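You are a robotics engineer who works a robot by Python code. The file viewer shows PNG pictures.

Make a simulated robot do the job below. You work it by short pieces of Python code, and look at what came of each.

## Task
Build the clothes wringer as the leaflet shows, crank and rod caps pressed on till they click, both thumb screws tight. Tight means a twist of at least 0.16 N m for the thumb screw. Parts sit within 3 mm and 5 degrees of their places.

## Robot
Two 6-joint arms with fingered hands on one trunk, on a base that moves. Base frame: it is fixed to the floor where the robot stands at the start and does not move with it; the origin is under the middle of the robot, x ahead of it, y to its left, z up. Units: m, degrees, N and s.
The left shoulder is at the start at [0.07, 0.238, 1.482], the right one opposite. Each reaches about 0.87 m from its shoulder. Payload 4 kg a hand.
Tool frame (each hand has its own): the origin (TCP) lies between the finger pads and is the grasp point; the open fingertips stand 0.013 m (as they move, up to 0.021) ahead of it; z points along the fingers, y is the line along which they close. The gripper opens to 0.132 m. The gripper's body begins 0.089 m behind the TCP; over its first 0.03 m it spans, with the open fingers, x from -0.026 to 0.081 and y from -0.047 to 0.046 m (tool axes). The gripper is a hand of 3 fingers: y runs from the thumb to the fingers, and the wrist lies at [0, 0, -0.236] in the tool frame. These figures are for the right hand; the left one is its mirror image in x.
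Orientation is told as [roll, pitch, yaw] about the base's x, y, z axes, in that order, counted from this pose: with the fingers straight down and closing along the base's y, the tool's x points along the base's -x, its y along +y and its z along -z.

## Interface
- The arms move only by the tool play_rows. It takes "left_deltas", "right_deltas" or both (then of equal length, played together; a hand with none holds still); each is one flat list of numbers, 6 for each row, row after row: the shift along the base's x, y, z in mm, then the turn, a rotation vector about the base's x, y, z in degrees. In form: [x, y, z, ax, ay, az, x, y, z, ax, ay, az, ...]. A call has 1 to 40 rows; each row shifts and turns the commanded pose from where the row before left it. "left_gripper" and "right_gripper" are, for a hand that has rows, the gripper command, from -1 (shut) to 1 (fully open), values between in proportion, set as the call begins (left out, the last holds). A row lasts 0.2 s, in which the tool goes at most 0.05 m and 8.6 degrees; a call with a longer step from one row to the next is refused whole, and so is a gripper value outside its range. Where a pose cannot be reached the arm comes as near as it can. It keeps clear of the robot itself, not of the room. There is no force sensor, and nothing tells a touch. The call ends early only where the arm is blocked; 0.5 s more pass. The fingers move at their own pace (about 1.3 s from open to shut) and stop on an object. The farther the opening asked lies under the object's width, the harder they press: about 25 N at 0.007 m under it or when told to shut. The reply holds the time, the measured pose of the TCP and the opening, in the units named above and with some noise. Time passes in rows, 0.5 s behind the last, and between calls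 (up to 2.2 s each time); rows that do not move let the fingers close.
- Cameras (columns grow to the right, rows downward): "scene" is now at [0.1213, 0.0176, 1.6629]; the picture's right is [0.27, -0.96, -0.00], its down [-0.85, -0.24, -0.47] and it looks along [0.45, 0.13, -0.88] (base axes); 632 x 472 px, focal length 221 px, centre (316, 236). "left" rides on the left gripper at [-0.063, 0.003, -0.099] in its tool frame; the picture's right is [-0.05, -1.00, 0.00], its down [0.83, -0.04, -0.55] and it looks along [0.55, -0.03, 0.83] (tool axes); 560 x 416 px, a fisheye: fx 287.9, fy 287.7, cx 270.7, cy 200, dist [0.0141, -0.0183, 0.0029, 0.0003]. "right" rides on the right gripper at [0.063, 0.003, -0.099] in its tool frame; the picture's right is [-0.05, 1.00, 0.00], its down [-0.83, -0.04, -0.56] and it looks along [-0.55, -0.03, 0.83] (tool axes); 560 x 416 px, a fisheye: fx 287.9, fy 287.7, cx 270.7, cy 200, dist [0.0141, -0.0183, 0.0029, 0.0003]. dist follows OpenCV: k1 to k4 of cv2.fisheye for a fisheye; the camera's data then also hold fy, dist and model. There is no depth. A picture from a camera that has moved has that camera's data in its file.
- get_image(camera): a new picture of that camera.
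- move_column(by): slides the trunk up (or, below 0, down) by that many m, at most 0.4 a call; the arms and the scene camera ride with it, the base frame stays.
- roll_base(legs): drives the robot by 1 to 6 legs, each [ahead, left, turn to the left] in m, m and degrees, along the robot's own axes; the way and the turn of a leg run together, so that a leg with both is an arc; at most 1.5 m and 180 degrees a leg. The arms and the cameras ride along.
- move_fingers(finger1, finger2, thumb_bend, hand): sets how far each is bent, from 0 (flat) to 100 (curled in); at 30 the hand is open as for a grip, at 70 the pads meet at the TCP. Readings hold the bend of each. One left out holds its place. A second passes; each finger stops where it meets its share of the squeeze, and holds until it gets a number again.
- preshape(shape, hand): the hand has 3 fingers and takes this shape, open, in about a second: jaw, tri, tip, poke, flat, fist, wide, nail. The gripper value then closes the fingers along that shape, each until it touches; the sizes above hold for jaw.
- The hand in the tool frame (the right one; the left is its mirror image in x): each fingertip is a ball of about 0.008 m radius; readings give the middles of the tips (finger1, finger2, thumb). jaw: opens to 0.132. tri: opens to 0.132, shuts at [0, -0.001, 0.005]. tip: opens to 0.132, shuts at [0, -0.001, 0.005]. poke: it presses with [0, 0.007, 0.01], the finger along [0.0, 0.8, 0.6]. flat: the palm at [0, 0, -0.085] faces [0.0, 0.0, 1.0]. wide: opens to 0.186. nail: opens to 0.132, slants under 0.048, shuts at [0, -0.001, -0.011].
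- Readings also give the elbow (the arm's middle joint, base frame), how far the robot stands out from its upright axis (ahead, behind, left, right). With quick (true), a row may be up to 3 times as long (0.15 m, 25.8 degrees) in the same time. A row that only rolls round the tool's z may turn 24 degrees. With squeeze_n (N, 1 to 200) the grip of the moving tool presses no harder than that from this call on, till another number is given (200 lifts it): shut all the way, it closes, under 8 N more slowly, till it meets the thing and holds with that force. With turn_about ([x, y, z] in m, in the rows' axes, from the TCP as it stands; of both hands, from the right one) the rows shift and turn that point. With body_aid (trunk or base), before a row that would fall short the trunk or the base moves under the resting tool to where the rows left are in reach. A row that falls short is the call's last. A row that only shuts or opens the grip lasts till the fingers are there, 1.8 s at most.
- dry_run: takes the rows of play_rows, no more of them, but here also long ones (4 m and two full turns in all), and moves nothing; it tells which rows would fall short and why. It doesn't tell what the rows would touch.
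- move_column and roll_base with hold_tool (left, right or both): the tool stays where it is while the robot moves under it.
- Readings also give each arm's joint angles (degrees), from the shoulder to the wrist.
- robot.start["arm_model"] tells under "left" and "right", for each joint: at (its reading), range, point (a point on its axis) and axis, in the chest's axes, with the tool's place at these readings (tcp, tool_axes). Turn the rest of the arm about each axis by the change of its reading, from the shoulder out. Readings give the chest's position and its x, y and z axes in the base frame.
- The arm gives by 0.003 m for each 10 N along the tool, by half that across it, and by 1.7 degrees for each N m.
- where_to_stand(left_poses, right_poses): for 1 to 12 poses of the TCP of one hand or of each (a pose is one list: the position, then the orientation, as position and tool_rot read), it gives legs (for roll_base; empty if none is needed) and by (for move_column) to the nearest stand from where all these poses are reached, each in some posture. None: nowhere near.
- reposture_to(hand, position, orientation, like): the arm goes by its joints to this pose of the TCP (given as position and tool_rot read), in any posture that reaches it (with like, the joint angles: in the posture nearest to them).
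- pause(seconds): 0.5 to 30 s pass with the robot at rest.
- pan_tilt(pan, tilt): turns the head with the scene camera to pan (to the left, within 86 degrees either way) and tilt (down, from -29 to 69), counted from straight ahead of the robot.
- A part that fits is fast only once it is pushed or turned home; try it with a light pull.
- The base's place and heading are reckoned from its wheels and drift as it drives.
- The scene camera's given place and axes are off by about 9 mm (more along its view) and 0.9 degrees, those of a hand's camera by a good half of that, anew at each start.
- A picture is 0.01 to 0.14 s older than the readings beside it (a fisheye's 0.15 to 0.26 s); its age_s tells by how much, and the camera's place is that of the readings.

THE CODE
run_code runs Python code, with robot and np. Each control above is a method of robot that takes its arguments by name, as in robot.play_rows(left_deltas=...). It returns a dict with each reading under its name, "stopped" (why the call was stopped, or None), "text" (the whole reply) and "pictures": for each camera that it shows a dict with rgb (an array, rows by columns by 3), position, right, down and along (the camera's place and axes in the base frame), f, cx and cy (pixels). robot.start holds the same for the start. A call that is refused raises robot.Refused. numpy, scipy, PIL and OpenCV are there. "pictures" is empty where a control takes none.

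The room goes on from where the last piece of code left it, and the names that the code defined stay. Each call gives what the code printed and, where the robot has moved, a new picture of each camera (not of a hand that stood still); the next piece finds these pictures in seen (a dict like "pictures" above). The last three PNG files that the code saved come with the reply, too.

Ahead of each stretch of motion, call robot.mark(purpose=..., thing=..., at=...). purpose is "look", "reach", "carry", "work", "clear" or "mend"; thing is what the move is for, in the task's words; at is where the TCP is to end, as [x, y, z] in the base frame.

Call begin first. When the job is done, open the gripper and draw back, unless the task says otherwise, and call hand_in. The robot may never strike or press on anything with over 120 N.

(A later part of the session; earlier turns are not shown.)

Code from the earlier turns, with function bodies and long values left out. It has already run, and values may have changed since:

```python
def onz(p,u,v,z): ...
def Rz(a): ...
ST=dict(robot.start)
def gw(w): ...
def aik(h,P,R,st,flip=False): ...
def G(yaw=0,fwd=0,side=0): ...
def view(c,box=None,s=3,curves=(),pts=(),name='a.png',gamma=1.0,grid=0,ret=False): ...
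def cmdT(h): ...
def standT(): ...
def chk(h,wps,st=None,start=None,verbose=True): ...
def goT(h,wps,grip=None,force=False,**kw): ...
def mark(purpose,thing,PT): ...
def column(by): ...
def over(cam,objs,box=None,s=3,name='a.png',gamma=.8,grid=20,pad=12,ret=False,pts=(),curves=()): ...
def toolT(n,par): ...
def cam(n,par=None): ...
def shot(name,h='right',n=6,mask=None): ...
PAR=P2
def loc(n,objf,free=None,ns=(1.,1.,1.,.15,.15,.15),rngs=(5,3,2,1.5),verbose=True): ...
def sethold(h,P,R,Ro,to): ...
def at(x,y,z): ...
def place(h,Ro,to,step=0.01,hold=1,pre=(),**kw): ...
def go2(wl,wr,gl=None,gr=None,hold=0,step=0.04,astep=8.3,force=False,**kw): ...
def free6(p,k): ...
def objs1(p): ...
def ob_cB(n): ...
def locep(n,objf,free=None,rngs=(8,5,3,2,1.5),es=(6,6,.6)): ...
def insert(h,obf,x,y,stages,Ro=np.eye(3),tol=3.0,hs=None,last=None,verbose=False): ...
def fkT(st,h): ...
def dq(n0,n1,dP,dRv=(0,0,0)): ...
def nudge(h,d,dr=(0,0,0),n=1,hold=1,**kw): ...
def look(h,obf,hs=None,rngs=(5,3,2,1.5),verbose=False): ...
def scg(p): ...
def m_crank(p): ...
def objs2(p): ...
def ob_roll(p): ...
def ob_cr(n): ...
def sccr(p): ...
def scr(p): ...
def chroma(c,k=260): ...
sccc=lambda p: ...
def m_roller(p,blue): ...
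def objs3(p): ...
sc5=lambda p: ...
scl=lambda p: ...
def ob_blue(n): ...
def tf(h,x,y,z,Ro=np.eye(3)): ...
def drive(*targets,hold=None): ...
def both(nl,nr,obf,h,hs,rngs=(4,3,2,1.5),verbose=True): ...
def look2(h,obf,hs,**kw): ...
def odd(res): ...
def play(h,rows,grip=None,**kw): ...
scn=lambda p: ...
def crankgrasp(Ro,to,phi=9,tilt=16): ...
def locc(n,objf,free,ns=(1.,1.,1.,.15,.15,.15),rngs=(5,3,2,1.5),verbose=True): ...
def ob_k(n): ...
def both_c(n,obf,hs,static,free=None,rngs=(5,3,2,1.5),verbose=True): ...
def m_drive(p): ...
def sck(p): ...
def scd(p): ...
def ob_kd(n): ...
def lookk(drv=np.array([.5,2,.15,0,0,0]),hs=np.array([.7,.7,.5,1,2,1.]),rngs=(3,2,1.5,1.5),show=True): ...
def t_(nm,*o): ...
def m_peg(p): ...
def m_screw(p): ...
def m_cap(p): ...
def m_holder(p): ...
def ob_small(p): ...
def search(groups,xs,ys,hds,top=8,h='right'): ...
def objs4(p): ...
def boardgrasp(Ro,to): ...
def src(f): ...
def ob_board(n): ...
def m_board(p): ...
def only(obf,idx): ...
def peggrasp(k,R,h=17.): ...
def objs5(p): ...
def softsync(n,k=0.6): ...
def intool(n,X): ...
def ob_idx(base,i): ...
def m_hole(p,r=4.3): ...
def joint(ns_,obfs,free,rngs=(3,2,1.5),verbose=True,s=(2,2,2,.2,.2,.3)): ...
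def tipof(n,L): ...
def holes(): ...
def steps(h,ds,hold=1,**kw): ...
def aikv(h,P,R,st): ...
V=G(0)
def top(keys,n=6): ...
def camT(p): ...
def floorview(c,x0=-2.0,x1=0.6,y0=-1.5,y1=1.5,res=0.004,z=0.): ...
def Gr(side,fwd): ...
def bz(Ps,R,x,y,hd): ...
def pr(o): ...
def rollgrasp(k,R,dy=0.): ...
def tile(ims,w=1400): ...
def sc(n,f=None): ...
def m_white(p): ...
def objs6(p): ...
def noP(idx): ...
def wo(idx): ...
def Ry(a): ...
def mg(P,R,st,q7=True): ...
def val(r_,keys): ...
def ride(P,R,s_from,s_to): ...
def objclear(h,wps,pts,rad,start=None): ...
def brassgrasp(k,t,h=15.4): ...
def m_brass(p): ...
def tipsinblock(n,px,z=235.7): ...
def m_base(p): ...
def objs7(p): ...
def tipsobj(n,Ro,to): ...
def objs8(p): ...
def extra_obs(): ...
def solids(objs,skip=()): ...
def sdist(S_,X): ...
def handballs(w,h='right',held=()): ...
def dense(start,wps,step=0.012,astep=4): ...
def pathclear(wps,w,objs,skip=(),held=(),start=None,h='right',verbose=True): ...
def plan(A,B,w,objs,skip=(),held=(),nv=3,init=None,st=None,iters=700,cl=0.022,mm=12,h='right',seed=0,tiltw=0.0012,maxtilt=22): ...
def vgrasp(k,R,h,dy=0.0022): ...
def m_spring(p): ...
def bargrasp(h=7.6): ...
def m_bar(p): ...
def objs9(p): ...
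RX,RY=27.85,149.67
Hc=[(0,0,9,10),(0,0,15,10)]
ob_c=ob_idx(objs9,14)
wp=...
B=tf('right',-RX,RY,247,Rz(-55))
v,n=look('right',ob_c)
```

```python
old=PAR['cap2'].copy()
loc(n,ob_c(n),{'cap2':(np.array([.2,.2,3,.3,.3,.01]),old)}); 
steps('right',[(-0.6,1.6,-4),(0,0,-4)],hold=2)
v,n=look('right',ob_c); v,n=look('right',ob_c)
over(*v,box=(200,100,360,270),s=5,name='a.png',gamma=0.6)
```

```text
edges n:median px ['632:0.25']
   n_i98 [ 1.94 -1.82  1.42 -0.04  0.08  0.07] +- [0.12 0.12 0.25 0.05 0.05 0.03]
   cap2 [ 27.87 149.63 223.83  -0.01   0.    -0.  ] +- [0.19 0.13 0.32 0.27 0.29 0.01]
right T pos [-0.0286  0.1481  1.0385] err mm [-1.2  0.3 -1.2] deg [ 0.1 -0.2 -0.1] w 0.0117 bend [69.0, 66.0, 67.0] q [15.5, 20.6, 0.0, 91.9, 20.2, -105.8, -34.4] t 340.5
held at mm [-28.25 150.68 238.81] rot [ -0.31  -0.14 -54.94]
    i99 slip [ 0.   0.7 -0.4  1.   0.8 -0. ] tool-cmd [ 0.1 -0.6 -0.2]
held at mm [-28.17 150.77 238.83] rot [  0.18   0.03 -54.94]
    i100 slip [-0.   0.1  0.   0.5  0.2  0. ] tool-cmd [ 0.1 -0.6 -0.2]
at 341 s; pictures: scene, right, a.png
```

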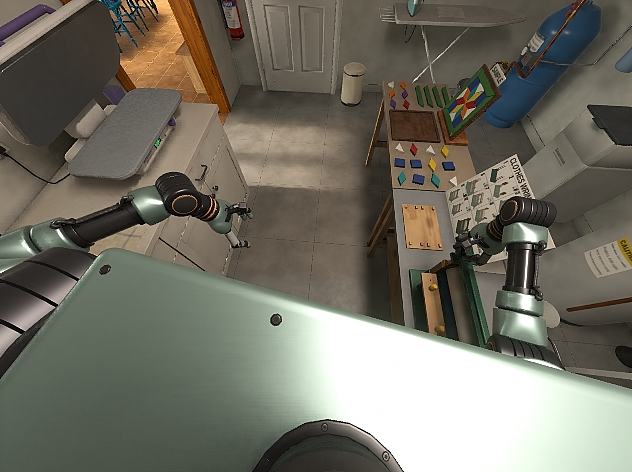

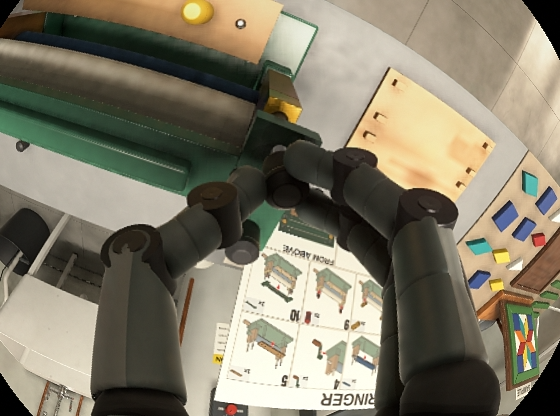

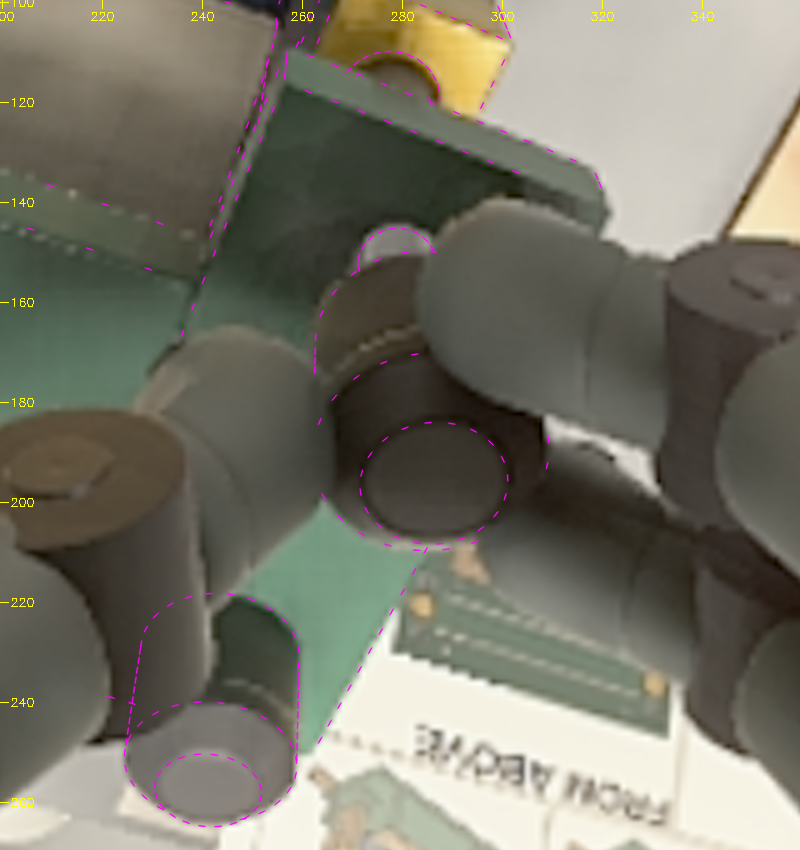

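```python
steps('right',[(0.2,-0.5,-3),(0,0,-3),(0,0,-3)],hold=2)
v,n=look('right',ob_c); v,n=look('right',ob_c)
over(*v,box=(200,100,360,270),s=5,name='a.png',gamma=0.6)
```

```text
right T pos [-0.0281  0.1466  1.0328] err mm [-0.9 -0.7  2.1] deg [ 0.1 -0.2 -0.1] w 0.0117 bend [69.0, 66.0, 67.0] q [14.8, 20.4, 0.0, 91.3, 20.0, -104.6, -34.6] t 341.6
held at mm [-28.34 148.75 230.79] rot [ -0.72   0.11 -54.95]
    i101 slip [ 0.  -0.5  0.  -1.   0.1 -0. ] tool-cmd [ 0.  -1.9  0.7]
held at mm [-28.35 148.75 230.62] rot [ -1.25   0.1  -54.95]
    i102 slip [-0.  -0.  -0.1 -0.5 -0.  -0. ] tool-cmd [ 0.  -1.9  0.7]
at 342 s; pictures: scene, right, a.png
```

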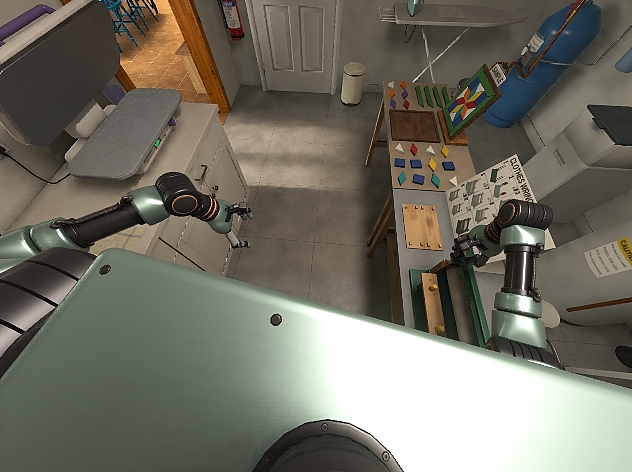

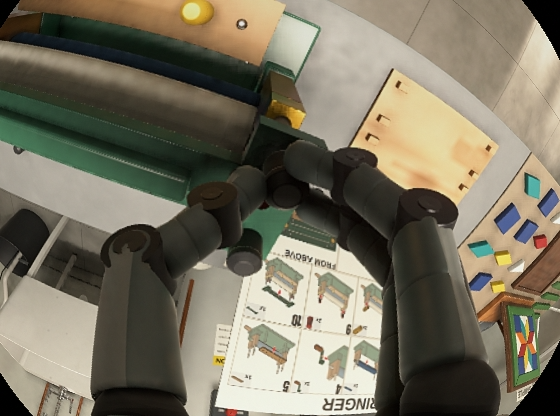

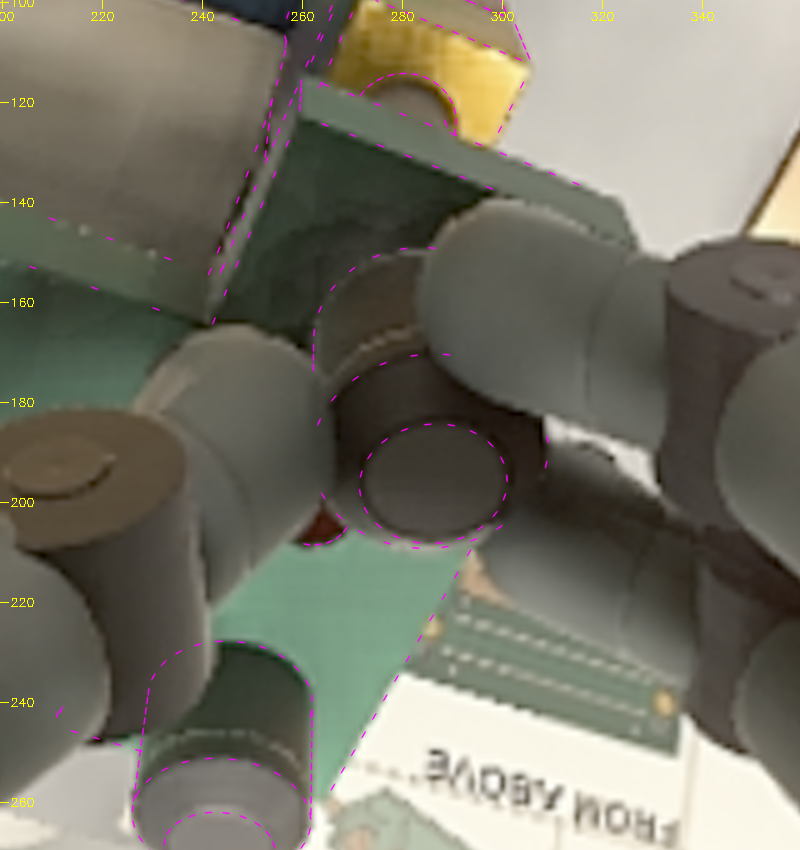

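```python
mark('work','rod cap',at(-RX,RY,241))
steps('right',[(0.2,0.5,-2),(0,0,-2.5),(0,0,-2.5)],hold=1,squeeze_n=25,grip=-1)
v,n=look('right',ob_c); v,n=look('right',ob_c)
steps('right',[(0,0,-2.5),(0,0,-2.5)],hold=1)
v,n=look('right',ob_c); v,n=look('right',ob_c)
over(*v,box=(200,100,360,290),s=5,name='a.png',gamma=0.6)
```

```text
right T pos [-0.0288  0.1468  1.0259] err mm [-1.7 -1.   2.2] deg [ 0.1 -0.2 -0.1] w 0.0117 bend [69.0, 66.0, 67.0] q [14.6, 20.2, 0.0, 90.4, 19.7, -103.5, -35.0] t 342.6
held at mm [-28.2  149.44 225.02] rot [ -1.84  -0.47 -54.95]
    i103 slip [-0.2 -0.1  0.3 -0.6 -0.6  0. ] tool-cmd [ 0.2 -1.8  1.8]
held at mm [-28.4  149.25 225.2 ] rot [ -2.3   -0.68 -54.94]
    i104 slip [ 0.  -0.3  0.2 -0.5 -0.2  0. ] tool-cmd [ 0.2 -1.8  1.8]
right T pos [-0.0282  0.1481  1.0236] err mm [-1.1  0.4  4.9] deg [ 0.2 -0.2  0. ] w 0.0116 bend [70.0, 66.0, 67.0] q [14.8, 20.0, 0.0, 89.7, 19.5, -102.9, -35.2] t 343.2
held at mm [-28.32 149.13 224.41] rot [ -2.09  -0.97 -54.92]
    i105 slip [ 0.2  0.3  0.3  0.1 -0.4  0. ] tool-cmd [-0.1 -2.   5.7]
held at mm [-28.2  149.13 224.37] rot [ -1.91  -1.24 -54.91]
    i106 slip [ 0.1  0.1 -0.   0.2 -0.3  0. ] tool-cmd [-0.1 -2.   5.7]
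at 343 s; pictures: scene, right, a.png
```

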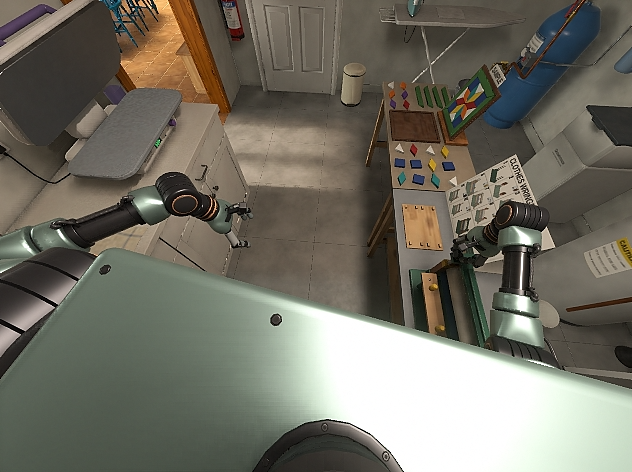

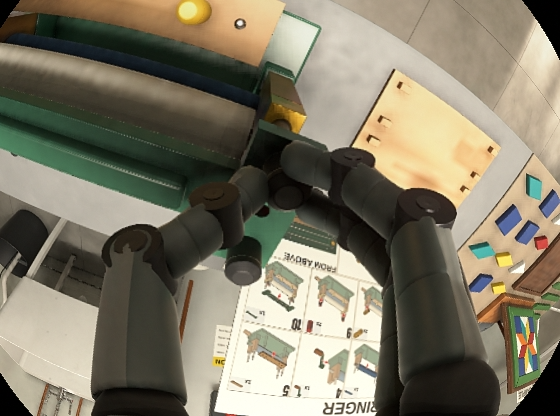

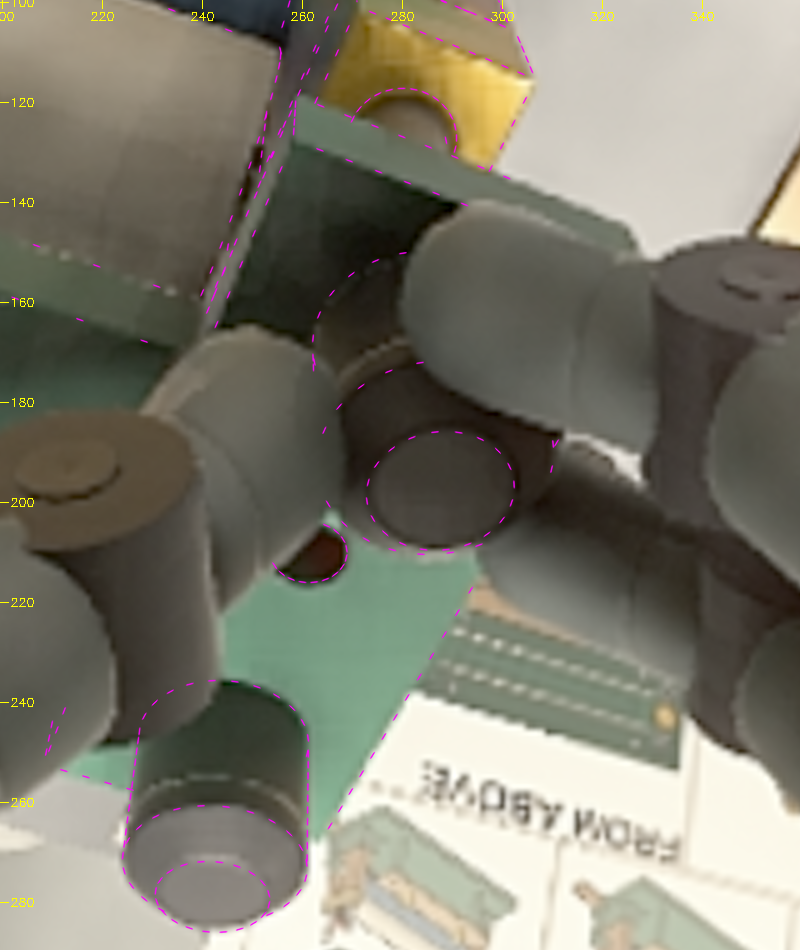

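```python
steps('right',[(0,0,-1.8),(0,0,-1.7)],hold=1)
v,n=look('right',ob_c); v,n=look('right',ob_c)
old=PAR['cap2'].copy()
loc(n,ob_c(n),{'cap2':(np.array([.2,.2,3,.3,.3,.01]),old)}); 
over(*v,box=(200,100,360,290),s=5,name='a.png',gamma=0.6)
```

```text
right T pos [-0.0282  0.1482  1.0232] err mm [-1.2  0.4  8. ] deg [ 0.4 -0.4  0.1] w 0.0116 bend [70.0, 66.0, 67.0] q [14.7, 20.1, 0.0, 89.7, 19.6, -102.6, -35.2] t 344.0
held at mm [-28.4  149.46 223.66] rot [ -1.65  -0.67 -54.91]
    i107 slip [-0.   0.2  0.5  0.1  0.4 -0. ] tool-cmd [-0.5 -1.9  8. ]
held at mm [-28.56 149.44 223.77] rot [ -1.76  -0.35 -54.92]
    i108 slip [-0.1 -0.1  0.1 -0.1  0.3 -0. ] tool-cmd [-0.5 -1.9  8. ]
edges n:median px ['547:0.32']
   n_i108 [ 0.48 -1.65  0.41 -0.13  0.1   0.02] +- [0.13 0.1  0.2  0.05 0.06 0.04]
   cap2 [ 27.86 149.67 223.53  -0.02   0.08  -0.  ] +- [0.19 0.12 0.26 0.27 0.28 0.01]
at 344 s; pictures: scene, a.png
```

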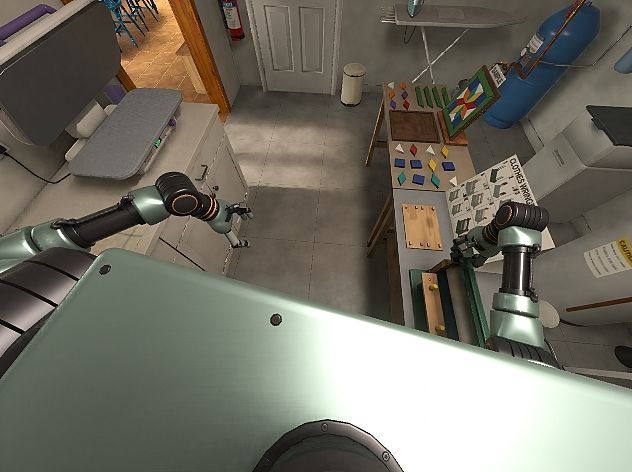

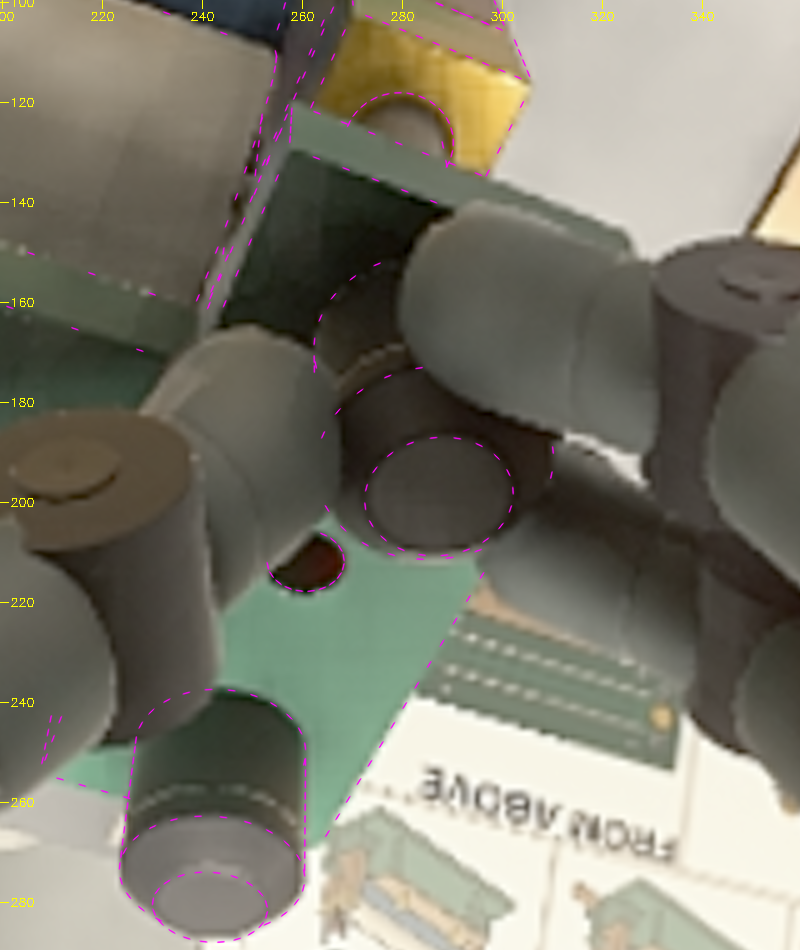

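```python
steps('right',[(0,0,4),(0,0,4),(0,0,3),(0,0,2)],hold=1)
v,n=look('right',ob_c); v,n=look('right',ob_c)
over(*v,box=(200,100,360,290),s=5,name='a.png',gamma=0.6)
```

```text
right T pos [-0.028   0.1486  1.025 ] err mm [-1.   0.9 -3.2] deg [-0.1  0.1  0.1] w 0.0113 bend [69.0, 66.0, 67.0] q [14.7, 20.2, 0.0, 90.4, 19.9, -103.8, -35.0] t 345.1
held at mm [-28.71 148.87 223.88] rot [ -3.04  -0.48 -54.89]
    i109 slip [-0.  -0.6 -0.8 -0.6  0.2 -0. ] tool-cmd [-0.  -1.9 -4. ]
held at mm [-28.58 148.61 223.69] rot [ -3.52  -1.09 -54.86]
    i110 slip [ 0.3 -0.  -0.2 -0.5 -0.6  0. ] tool-cmd [-0.  -1.9 -4. ]
at 345 s; pictures: scene, a.png
```

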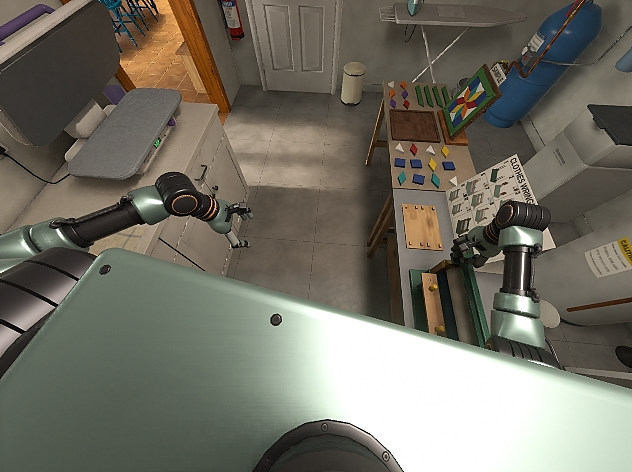

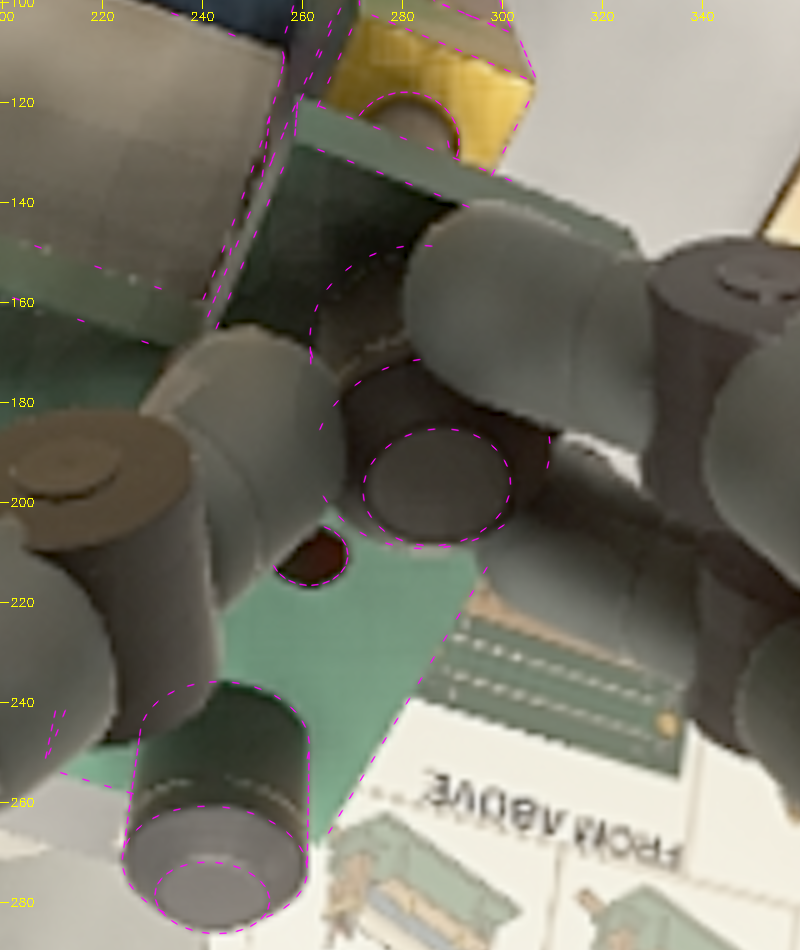

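```python
PAR['cap2']=np.array([RX,RY,223.6,0,0,0]); PAR['cap1']=np.array([-RX,RY,223.6,0,0,0])
def m7(P,st,R=V): return mg(P,R,st,False)
top=[at(RX,-RY,235),at(RX,-RY,280),at(-RX,-RY,235),at(-RX,-RY,280),at(0,-RY,255),at(0,-RY,305),at(0,RY,255),at(0,RY,305)]
low={'c3':[at(189,-214,20),at(189,-214,50)],'c4':[at(26,-353,20),at(26,-353,50)],'s1':[at(-46,-293,60),at(-46,-293,120)],'s2':[at(-96,-294,60),at(-96,-294,120)],'k':[at(-9,-232,34),at(-9,-232,70)]}
res=[]
for x in (-0.50,-0.53,-0.56,-0.59,-0.62):
  for y in (-0.12,-0.16,-0.20,-0.24,-0.28):
    for hd in (35,45,55,65,75):
        st=(x,y,hd,1.492); mt=min(m7(P,st) for P in top)
        if mt<3: continue
        d={}
        for k,Ps in low.items():
            ms=[(min(m7(P,(x,y,hd,tz)) for P in Ps),tz) for tz in (1.492,1.45,1.41,1.37,1.33)]
            ok=[m for m in ms if m[0]>=8]; d[k]=ok[0] if ok else max(ms)
        res.append((mt,x,y,hd,d))
res.sort(key=lambda r:-min(r[0],min(v[0] for v in r[4].values())))
for r_ in res[:25]: print('%.1f'%r_[0],r_[1:4],{k:(round(float(v[0]),1),v[1]) for k,v in r_[4].items()})
```

```text
9.7 (-0.59, -0.2, 55) {'c3': (13.5, 1.33), 'c4': (29.2, 1.492), 's1': (25.4, 1.492), 's2': (23.3, 1.492), 'k': (11.9, 1.492)}
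8.6 (-0.5, -0.28, 65) {'c3': (18.7, 1.45), 'c4': (26.2, 1.492), 's1': (19.2, 1.492), 's2': (17.1, 1.492), 'k': (11.9, 1.492)}
7.3 (-0.56, -0.2, 55) {'c3': (17.8, 1.37), 'c4': (34.2, 1.492), 's1': (25.7, 1.492), 's2': (20.3, 1.492), 'k': (11.9, 1.492)}
5.8 (-0.59, -0.24, 55) {'c3': (8.2, 1.33), 'c4': (30.9, 1.492), 's1': (31.5, 1.492), 's2': (31.4, 1.492), 'k': (11.9, 1.492)}
5.5 (-0.59, -0.28, 65) {'c3': (16.6, 1.33), 'c4': (32.5, 1.492), 's1': (23.1, 1.492), 's2': (21.1, 1.492), 'k': (11.9, 1.492)}
4.7 (-0.56, -0.24, 55) {'c3': (13.4, 1.37), 'c4': (37.4, 1.492), 's1': (31.5, 1.492), 's2': (28.4, 1.492), 'k': (11.9, 1.492)}
4.4 (-0.53, -0.2, 55) {'c3': (18.8, 1.41), 'c4': (34.4, 1.492), 's1': (22.4, 1.492), 's2': (17.9, 1.492), 'k': (11.9, 1.492)}
4.4 (-0.53, -0.28, 65) {'c3': (20.8, 1.41), 'c4': (29.8, 1.492), 's1': (20.7, 1.492), 's2': (18.2, 1.492), 'k': (11.9, 1.492)}
3.5 (-0.56, -0.28, 65) {'c3': (20.1, 1.37), 'c4': (32.8, 1.492), 's1': (22.6, 1.492), 's2': (19.4, 1.492), 'k': (11.9, 1.492)}
3.6 (-0.59, -0.12, 45) {'c3': (-1.7, 1.33), 'c4': (18.7, 1.492), 's1': (28.2, 1.492), 's2': (27.4, 1.492), 'k': (11.9, 1.492)}
11.8 (-0.62, -0.2, 55) {'c3': (-6.8, 1.33), 'c4': (17.2, 1.492), 's1': (25.5, 1.492), 's2': (25.6, 1.492), 'k': (11.9, 1.492)}
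6.0 (-0.62, -0.12, 45) {'c3': (-13.3, 1.33), 'c4': (24.7, 1.45), 's1': (29.2, 1.492), 's2': (27.5, 1.492), 'k': (11.9, 1.492)}
3.2 (-0.62, -0.16, 45) {'c3': (-14.7, 1.33), 'c4': (28.1, 1.45), 's1': (31.5, 1.492), 's2': (34.4, 1.492), 'k': (11.9, 1.492)}
at 345 s; pictures: none, as the robot has not moved
```

```python
print('now',[round(float(m7(P,standT())),1) for P in top])
res=[]
for x in (-0.46,-0.48,-0.50,-0.52):
  for y in (-0.24,-0.27,-0.30,-0.33):
    for hd in (57,61,65,69,73):
        st=(x,y,hd,1.492); ms=[m7(P,st) for P in top]; mt=min(ms)
        if mt<5: continue
        d={}
        for k,Ps in low.items():
            m_=[(min(m7(P,(x,y,hd,tz)) for P in Ps),tz) for tz in (1.492,1.47,1.45,1.41,1.37,1.33)]
            ok=[m for m in m_ if m[0]>=8]; d[k]=ok[0] if ok else max(m_)
        res.append((mt,x,y,hd,d,np.round(ms)))
res.sort(key=lambda r:-r[0])
for r_ in res[:25]: print('%.1f'%r_[0],r_[1:4],{k:(round(float(v[0]),1),v[1]) for k,v in r_[4].items()},r_[5])
```

```text
now [-14.6, -26.9, -11.7, -26.9, -19.7, -36.3, 10.9, 3.5]
12.6 (-0.52, -0.33, 69) {'c3': (22.5, 1.41), 'c4': (29.9, 1.492), 's1': (23.9, 1.492), 's2': (22.0, 1.492), 'k': (11.9, 1.492)} [28. 19. 23. 23. 26. 15. 13. 13.]
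10.9 (-0.5, -0.33, 69) {'c3': (15.0, 1.45), 'c4': (27.9, 1.492), 's1': (23.2, 1.492), 's2': (21.4, 1.492), 'k': (11.9, 1.492)} [27. 21. 21. 20. 24. 18. 11. 11.]
9.5 (-0.52, -0.3, 65) {'c3': (23.2, 1.41), 'c4': (31.4, 1.492), 's1': (24.5, 1.492), 's2': (21.9, 1.492), 'k': (11.9, 1.492)} [25. 24. 21. 20. 23. 20.  9. 10.]
9.1 (-0.48, -0.33, 69) {'c3': (15.3, 1.47), 'c4': (26.1, 1.492), 's1': (22.5, 1.492), 's2': (20.8, 1.492), 'k': (11.9, 1.492)} [25. 23. 18. 16. 21. 20.  9.  9.]
7.9 (-0.52, -0.33, 65) {'c3': (18.7, 1.41), 'c4': (36.0, 1.492), 's1': (30.8, 1.492), 's2': (27.8, 1.492), 'k': (11.9, 1.492)} [20. 16. 16. 11. 16. 12.  8.  8.]
7.7 (-0.5, -0.3, 65) {'c3': (15.9, 1.45), 'c4': (29.2, 1.492), 's1': (23.5, 1.492), 's2': (21.0, 1.492), 'k': (11.9, 1.492)} [24. 23. 19. 17. 21. 21.  8.  8.]
7.2 (-0.46, -0.33, 69) {'c3': (13.3, 1.492), 'c4': (24.6, 1.492), 's1': (21.9, 1.492), 's2': (20.2, 1.492), 'k': (11.9, 1.492)} [23. 22. 16. 12. 18. 18.  7.  7.]
6.4 (-0.52, -0.27, 61) {'c3': (23.2, 1.41), 'c4': (33.2, 1.492), 's1': (25.2, 1.492), 's2': (21.8, 1.492), 'k': (11.9, 1.492)} [23. 21. 19. 17. 20. 20.  6.  7.]
6.2 (-0.5, -0.33, 65) {'c3': (10.1, 1.45), 'c4': (33.7, 1.492), 's1': (29.6, 1.492), 's2': (26.8, 1.492), 'k': (11.9, 1.492)} [18. 15. 14.  9. 14. 10.  6.  6.]
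5.8 (-0.48, -0.3, 65) {'c3': (16.3, 1.47), 'c4': (27.2, 1.492), 's1': (22.5, 1.492), 's2': (20.2, 1.492), 'k': (11.9, 1.492)} [23. 21. 17. 14. 19. 18.  6.  6.]
at 345 s; pictures: none, as the robot has not moved
```

```python
p=shot('fl1','left')
c=cam('fl1',PAR)
view(c,s=2,name='a.png',grid=40)
print({k:ST[k] for k in ST if 'stand' in k or 'base' in k or 'out' in k})
res=[]
for x in (-0.47,-0.49,-0.51,-0.53):
  for y in (-0.31,-0.34,-0.37,-0.40):
    for hd in (67,70,73,76,80):
        st=(x,y,hd,1.492); ms=[m7(P,st) for P in top]; mt=min(ms)
        if mt<7: continue
        d={}
        for k,Ps in low.items():
            m_=[(min(m7(P,(x,y,hd,tz)) for P in Ps),tz) for tz in (1.492,1.47,1.45,1.41,1.37,1.33)]
            ok=[m for m in m_ if m[0]>=8]; d[k]=ok[0] if ok else max(m_)
        res.append((mt,x,y,hd,d,np.round(ms)))
res.sort(key=lambda r:-r[0])
for r_ in res[:25]: print('%.1f'%r_[0],r_[1:4],{k:(round(float(v[0]),1),v[1]) for k,v in r_[4].items()},r_[5])
```

```text
{'stands out': [0.553, 0.263, 0.618, 0.413], "left joints allow a turn about the tool's z of": [220.0, -110.0], "right joints allow a turn about the tool's z of": [200.0, -130.0], 'left hand out of reach, approached as far as the arm can': "row 18 (row 18: the arm would meet the robot's body; short by 0.024 m and 0.0 degrees)"}
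13.9 (-0.53, -0.34, 70) {'c3': (16.7, 1.41), 'c4': (31.0, 1.492), 's1': (24.7, 1.492), 's2': (22.8, 1.492), 'k': (11.9, 1.492)} [28. 19. 24. 24. 27. 14. 14. 15.]
12.7 (-0.49, -0.37, 73) {'c3': (16.8, 1.45), 'c4': (27.6, 1.492), 's1': (24.8, 1.492), 's2': (23.7, 1.492), 'k': (11.9, 1.492)} [26. 22. 20. 18. 23. 20. 13. 13.]
12.4 (-0.51, -0.34, 70) {'c3': (26.3, 1.41), 'c4': (28.9, 1.492), 's1': (24.0, 1.492), 's2': (22.3, 1.492), 'k': (11.9, 1.492)} [27. 20. 22. 21. 25. 16. 12. 13.]
12.2 (-0.53, -0.31, 67) {'c3': (18.7, 1.41), 'c4': (31.0, 1.492), 's1': (23.6, 1.492), 's2': (21.3, 1.492), 'k': (11.9, 1.492)} [28. 19. 24. 24. 27. 13. 12. 13.]
11.0 (-0.47, -0.37, 73) {'c3': (16.7, 1.47), 'c4': (26.2, 1.492), 's1': (24.4, 1.492), 's2': (23.3, 1.492), 'k': (11.9, 1.492)} [24. 24. 17. 14. 20. 19. 11. 11.]
10.7 (-0.49, -0.34, 70) {'c3': (8.2, 1.47), 'c4': (27.1, 1.492), 's1': (23.3, 1.492), 's2': (21.8, 1.492), 'k': (11.9, 1.492)} [26. 22. 20. 18. 22. 20. 11. 11.]
10.6 (-0.47, -0.4, 76) {'c3': (13.0, 1.47), 'c4': (26.9, 1.492), 's1': (26.1, 1.492), 's2': (25.3, 1.492), 'k': (11.9, 1.492)} [25. 24. 18. 15. 20. 20. 11. 14.]
10.5 (-0.51, -0.31, 67) {'c3': (10.3, 1.45), 'c4': (28.8, 1.492), 's1': (22.7, 1.492), 's2': (20.6, 1.492), 'k': (11.9, 1.492)} [27. 20. 22. 22. 25. 16. 10. 11.]
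9.6 (-0.51, -0.37, 73) {'c3': (24.1, 1.41), 'c4': (29.2, 1.492), 's1': (25.3, 1.492), 's2': (24.0, 1.492), 'k': (11.9, 1.492)} [28. 20. 22. 21. 25. 17. 10. 15.]
8.9 (-0.47, -0.34, 70) {'c3': (19.4, 1.47), 'c4': (25.5, 1.492), 's1': (22.8, 1.492), 's2': (21.2, 1.492), 'k': (11.9, 1.492)} [24. 23. 17. 14. 20. 20.  9.  9.]
8.9 (-0.51, -0.34, 67) {'c3': (23.9, 1.41), 'c4': (33.4, 1.492), 's1': (29.0, 1.492), 's2': (26.5, 1.492), 'k': (11.9, 1.492)} [21. 18. 16. 12. 17. 14.  9.  9.]
8.6 (-0.49, -0.31, 67) {'c3': (11.0, 1.47), 'c4': (26.8, 1.492), 's1': (21.8, 1.492), 's2': (19.9, 1.492), 'k': (11.9, 1.492)} [26. 22. 20. 18. 23. 19.  9.  9.]
7.2 (-0.47, -0.37, 70) {'c3': (13.6, 1.47), 'c4': (30.3, 1.492), 's1': (28.8, 1.492), 's2': (23.1, 1.492), 'k': (11.9, 1.492)} [18. 15. 13.  7. 13.  9.  8.  8.]
7.2 (-0.49, -0.34, 67) {'c3': (16.5, 1.45), 'c4': (31.4, 1.492), 's1': (28.0, 1.492), 's2': (25.7, 1.492), 'k': (11.9, 1.492)} [19. 16. 14. 10. 15. 12.  7.  7.]
at 345 s; pictures: a.png
```

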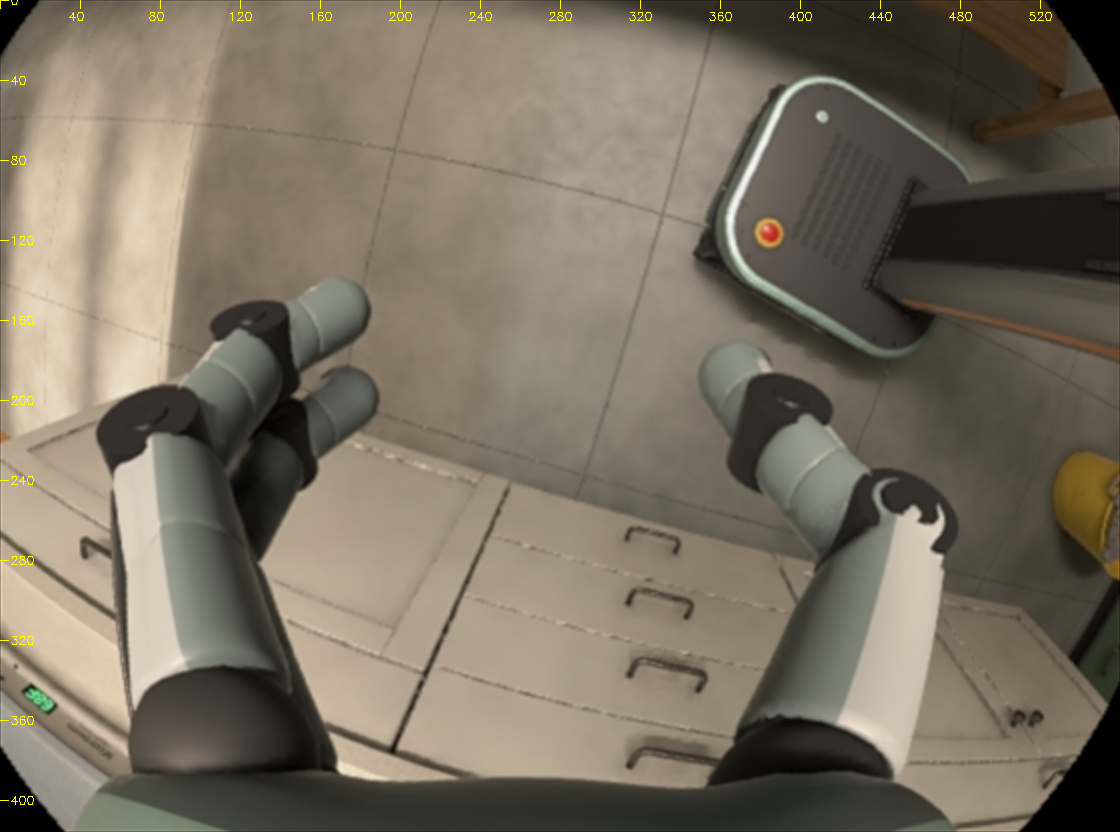

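```python
for nm,(u,v_) in {'foot':(489,67),'bucket':(535,245),'bucket2':(545,230),'cab':(290,250),'cab2':(470,297),'basefl':(350,130),'basefr':(390,45),'baserl':(455,180)}.items():
    print(nm,np.round(onz(c,u,v_,0.0),3))
print(standT())
```

```text
foot [-0.097 -0.635  0.   ]
bucket [-0.841 -1.345  0.   ]
bucket2 [-0.737 -1.384  0.   ]
cab [-1.224  0.047  0.   ]
cab2 [-1.238 -1.014  0.   ]
basefl [-0.631 -0.049  0.   ]
basefr [-0.212 -0.123  0.   ]
baserl [-0.683 -0.601  0.   ]
(np.float64(-0.468192975981192), np.float64(-0.2750157002742376), np.float64(79.81272212539959), 1.4920000000000002)
at 345 s; pictures: none, as the robot has not moved
```

```python
c0=cmdT('right')
mark('clear','rod cap',at(-28,148,276))
steps('right',[(0,0,-2.5)],hold=2,grip=gw(0.042))
goT('right',[(at(-26,146,276),c0[1],0.018)])
mark('reach','rod cap',at(189,-214,20))
drive((-0.50,-0.355,71.5))
shot('c8'); v=locep('c8',objs9); over(*v,s=2,name='a.png')
```

```text
right T pos [-0.0285  0.1479  1.026 ] err mm [-1.5  0.2  0.3] deg [ 0.1 -0.2 -0.2] w 0.0419 bend [57.0, 57.0, 58.0] q [14.8, 20.1, 0.0, 90.4, 19.5, -103.7, -35.0] t 346.2
rows 2 min margin 6.9 at row 1 [  17.   21.   93.   21. -108.  -34.] end q [  17.   21.   93.   21. -108.  -34.] rod clearance 0.143 max joint step 2
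right T pos [-0.0285  0.1446  1.0579] err mm [-2.5 -1.4  0.7] deg [ 0.1 -0.3  0.1] w 0.0438 bend [57.0, 57.0, 57.0] q [15.6, 22.0, 0.0, 94.9, 22.0, -108.7, -33.2] t 347.0
[]
legs [[-0.085  0.011 -8.313]] stand [-0.5007 -0.3612 71.7127  1.492 ]
left T pos [-0.6792  0.0894  1.1018] err mm [-4.1  2.5  2.8] deg [ 0.5 -0.3  0.1] w 0.0732 bend [48.0, 48.0, 48.0] q [-25.4, 69.6, 0.0, 130.0, 62.1, -62.4, 56.8] t 348.7
right T pos [-0.005  -0.0048  1.0598] err mm [-1.4  1.9  2.6] deg [ 0.3 -0.2 -0.1] w 0.0438 bend [57.0, 57.0, 57.0] q [15.8, 21.9, 0.0, 94.7, 21.9, -108.7, -33.3] t 348.7
edges n:median px ['1102:0.33']
   n_c8 [ 0.05  0.   -0.86 -0.28  0.28  0.  ] +- [0.79 0.79 0.07 0.03 0.03 0.12]
   ep10 [2.58 0.21 0.11] +- [0.8  0.8  0.12]
at 349 s; pictures: scene, right, left, a.png
```

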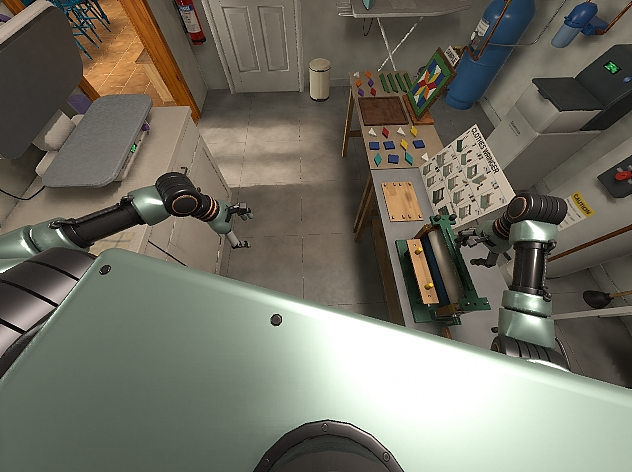

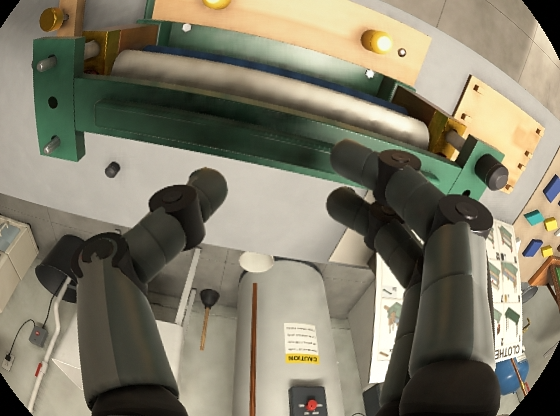

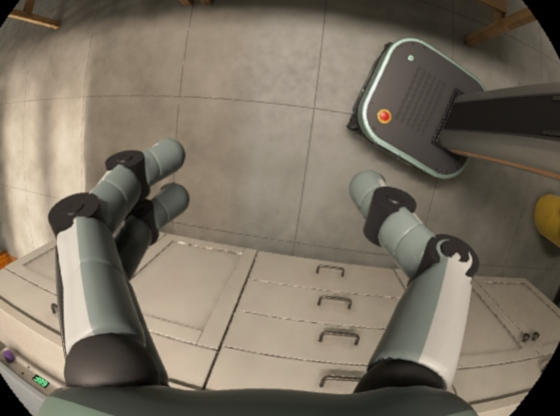

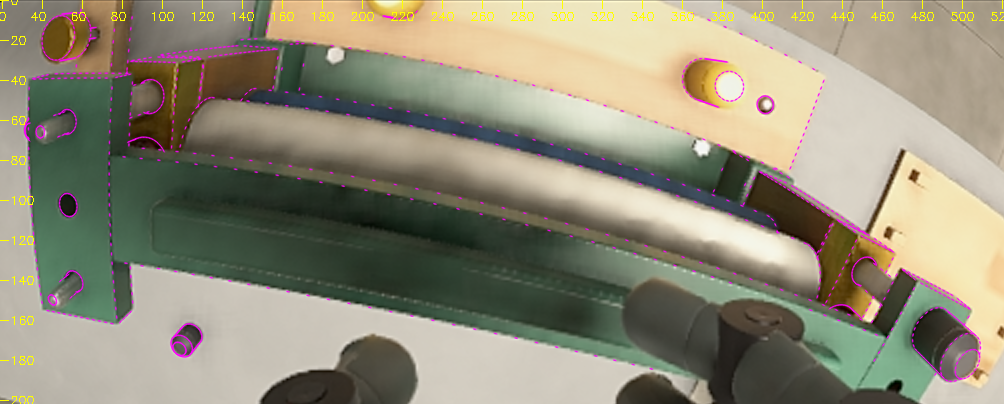

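```python
st=standT(); print(st)
for tz in (1.492,1.47,1.45,1.43,1.41):
    s_=(*st[:3],tz)
    print(tz,'c3',[round(float(m7(P,s_)),1) for P in low['c3']],'top',[round(float(m7(P,s_)),1) for P in top],'c4',[round(float(m7(P,s_)),1) for P in low['c4']])
for yaw in (-60,-30,0,20,40):
    R=G(yaw); P,_=vgrasp('cap3',R,15)
    print(yaw,np.round(aik('right',P,R,(*st[:3],1.45))[0]),np.round(aik('right',at(RX,-RY,260),R,st)[0]))
```

```text
(np.float64(-0.4974189324876206), np.float64(-0.36198598116839814), np.float64(71.8258092317077), 1.4920000000000002)
1.492 c3 [-8.1, 4.9] top [25.7, 22.8, 20.0, 17.9, 22.4, 20.7, 12.4, 12.8] c4 [33.8, 28.6]
1.47 c3 [-5.1, 18.2] top [25.2, 17.4, 18.7, 17.7, 22.1, 14.7, 12.6, 13.0] c4 [30.0, 24.6]
1.45 c3 [13.1, 26.2] top [23.5, 11.7, 18.0, 18.2, 22.4, 8.0, 12.7, 10.4] c4 [26.4, 20.6]
1.43 c3 [22.5, 32.7] top [18.7, 4.3, 17.7, 17.1, 17.5, -2.0, 12.9, 7.6] c4 [22.6, 15.9]
1.41 c3 [29.6, 32.9] top [13.2, -1.3, 18.0, 11.1, 11.5, -2.3, 11.9, 4.9] c4 [18.4, 9.7]
-60 [ 12.  38.  36.  44. -61.   7.] [-12.  53. 109.  51. -90.  57.]
-30 [ 12.  38.  36.  44. -60. -23.] [-12.  53. 109.  51. -90.  27.]
0 [ 13.  38.  35.  44. -60. -54.] [-12.  53. 109.  51. -90.  -3.]
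20 [ 13.  38.  35.  44. -60. -74.] [-12.  53. 109.  51. -90. -23.]
40 [ 13.  38.  35.  44. -60. -94.] [-12.  53. 109.  51. -90. -43.]
at 349 s; pictures: none, as the robot has not moved
```

```python
R3=G(12); P3,_=vgrasp('cap3',R3,15.0); H3=P3+[0,0,0.028+0.042]
wp=plan(cmdT('right'),(H3,R3),0.044,objs9(PAR),nv=3,init=[(70,-50,280),(140,-130,240),(180,-195,150)],iters=500,mm=10,maxtilt=10,cl=0.025)
chk('right',wp); pathclear(wp,0.044,objs9(PAR))
```

```text
cost 0.54 length 0.347 turn 16 clear 0.0231 margin 10.0
[[  55.  -38.  258.    6.    1.   -2.]
 [  96.  -86.  210.    2.    1.   -4.]
 [ 143. -151.  150.    0.    0.   -1.]]
rows 10 min margin 13.4 at row 0 [  13.   28.   93.   29. -102.  -32.] end q [  6.  42.  48.  47. -65. -60.] rod clearance 0.134 max joint step 9
clearance 22.4 mm: ball 5 vs obj 6 at [ 31. -25. 266.]
at 349 s; pictures: none, as the robot has not moved
```

```python
mark('reach','rod cap',P3)
goT('right',wp,hold=0)
column(-0.042)
shot('c9'); v=loc('c9',objs9,{'cap3':(np.array([4,4,.01,.01,.01,.01]),PAR['cap3'].copy())}); print(PAR['cap3'],intool('c9',at(*PAR['cap3'][:2],15)))
over(*v,s=2,name='a.png')
```

```text
rows 10 min margin 13.4 at row 0 [  13.   28.   93.   29. -102.  -32.] end q [  6.  42.  48.  47. -65. -60.] rod clearance 0.134 max joint step 9
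right T pos [ 0.1877 -0.2142  0.8709] err mm [-2.   2.1 -0.3] deg [-0.   0.1  0.2] w 0.0438 bend [57.0, 57.0, 57.0] q [3.2, 42.8, 0.0, 50.8, 48.3, -65.1, -58.5] t 351.3
column -0.042 -0.041999999999999996
left T pos [-0.6762  0.0915  1.0583] err mm [-3.4  5.7  1.3] deg [ 0.4 -0.2  0.1] w 0.0732 bend [48.0, 48.0, 48.0] q [-25.1, 68.8, 0.0, 129.9, 61.9, -63.1, 56.4] t 352.5
right T pos [ 0.1878 -0.2156  0.8291] err mm [-1.9  0.7 -0.1] deg [ 0.  -0.   0.2] w 0.0438 bend [57.0, 57.0, 57.0] q [3.5, 42.7, 0.0, 50.5, 48.2, -65.0, -58.7] t 352.5
edges n:median px ['66:0.43']
   n_c9 [-0.1  -0.03 -0.   -0.02 -0.01  0.  ] +- [0.97 0.97 0.71 0.15 0.15 0.15]
   cap3 [ 190.76 -213.64    0.      0.      0.      0.  ] +- [1.03 0.98 0.01 0.01 0.01 0.01]
[ 190.7614 -213.6431    0.        0.0001    0.        0.    ] [-2.1  1.  32.1]
at 352 s; pictures: scene, right, left, a.png
```

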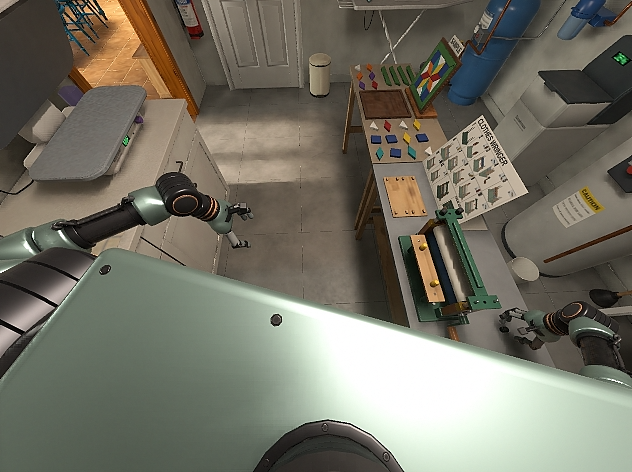

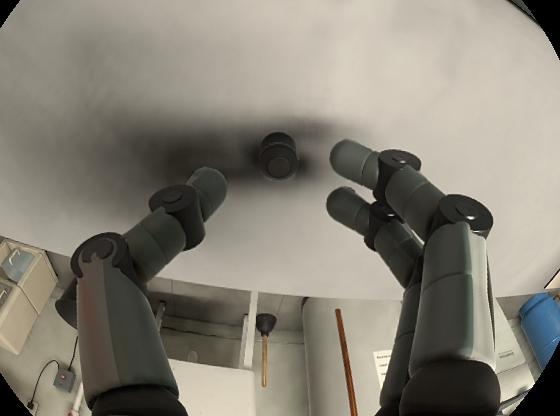

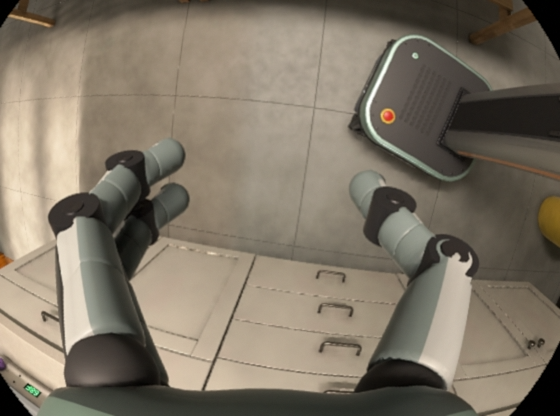

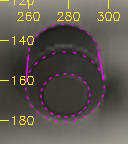

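```python
softsync('c9',0.7)
P3,_=vgrasp('cap3',R3,15.3)
goT('right',[(P3,R3,0.015)],hold=2)
shot('c10'); v=loc('c10',objs9,{'cap3':(np.array([.7,.7,.01,.01,.01,.01]),PAR['cap3'].copy())})
print(intool('c10',at(*PAR['cap3'][:2],15)))
over(*v,box=(170,90,400,260),s=4,name='a.png')
```

```text
softsync [-0.9  1.3 -0.9] [-0.04 -0.12  0.25]
rows 2 min margin 12.5 at row 1 [ 13.  38.  34.  44. -60. -66.] end q [ 13.  38.  34.  44. -60. -66.] rod clearance 0.109 max joint step 7
right T pos [ 0.1909 -0.2134  0.8   ] err mm [-0.3  2.4 -1.5] deg [-0.1 -0.1 -0.3] w 0.0438 bend [57.0, 57.0, 57.0] q [10.4, 39.1, 0.0, 37.9, 45.3, -60.5, -64.6] t 353.5
edges n:median px ['68:0.41']
   n_c10 [-0.03 -0.24 -0.33 -0.   -0.01 -0.  ] +- [0.61 0.58 0.54 0.15 0.15 0.15]
   cap3 [ 190.78 -213.53    0.      0.      0.     -0.  ] +- [0.58 0.57 0.01 0.01 0.01 0.01]
[-0.6 -0.1  3.5]
at 353 s; pictures: scene, right, a.png
```

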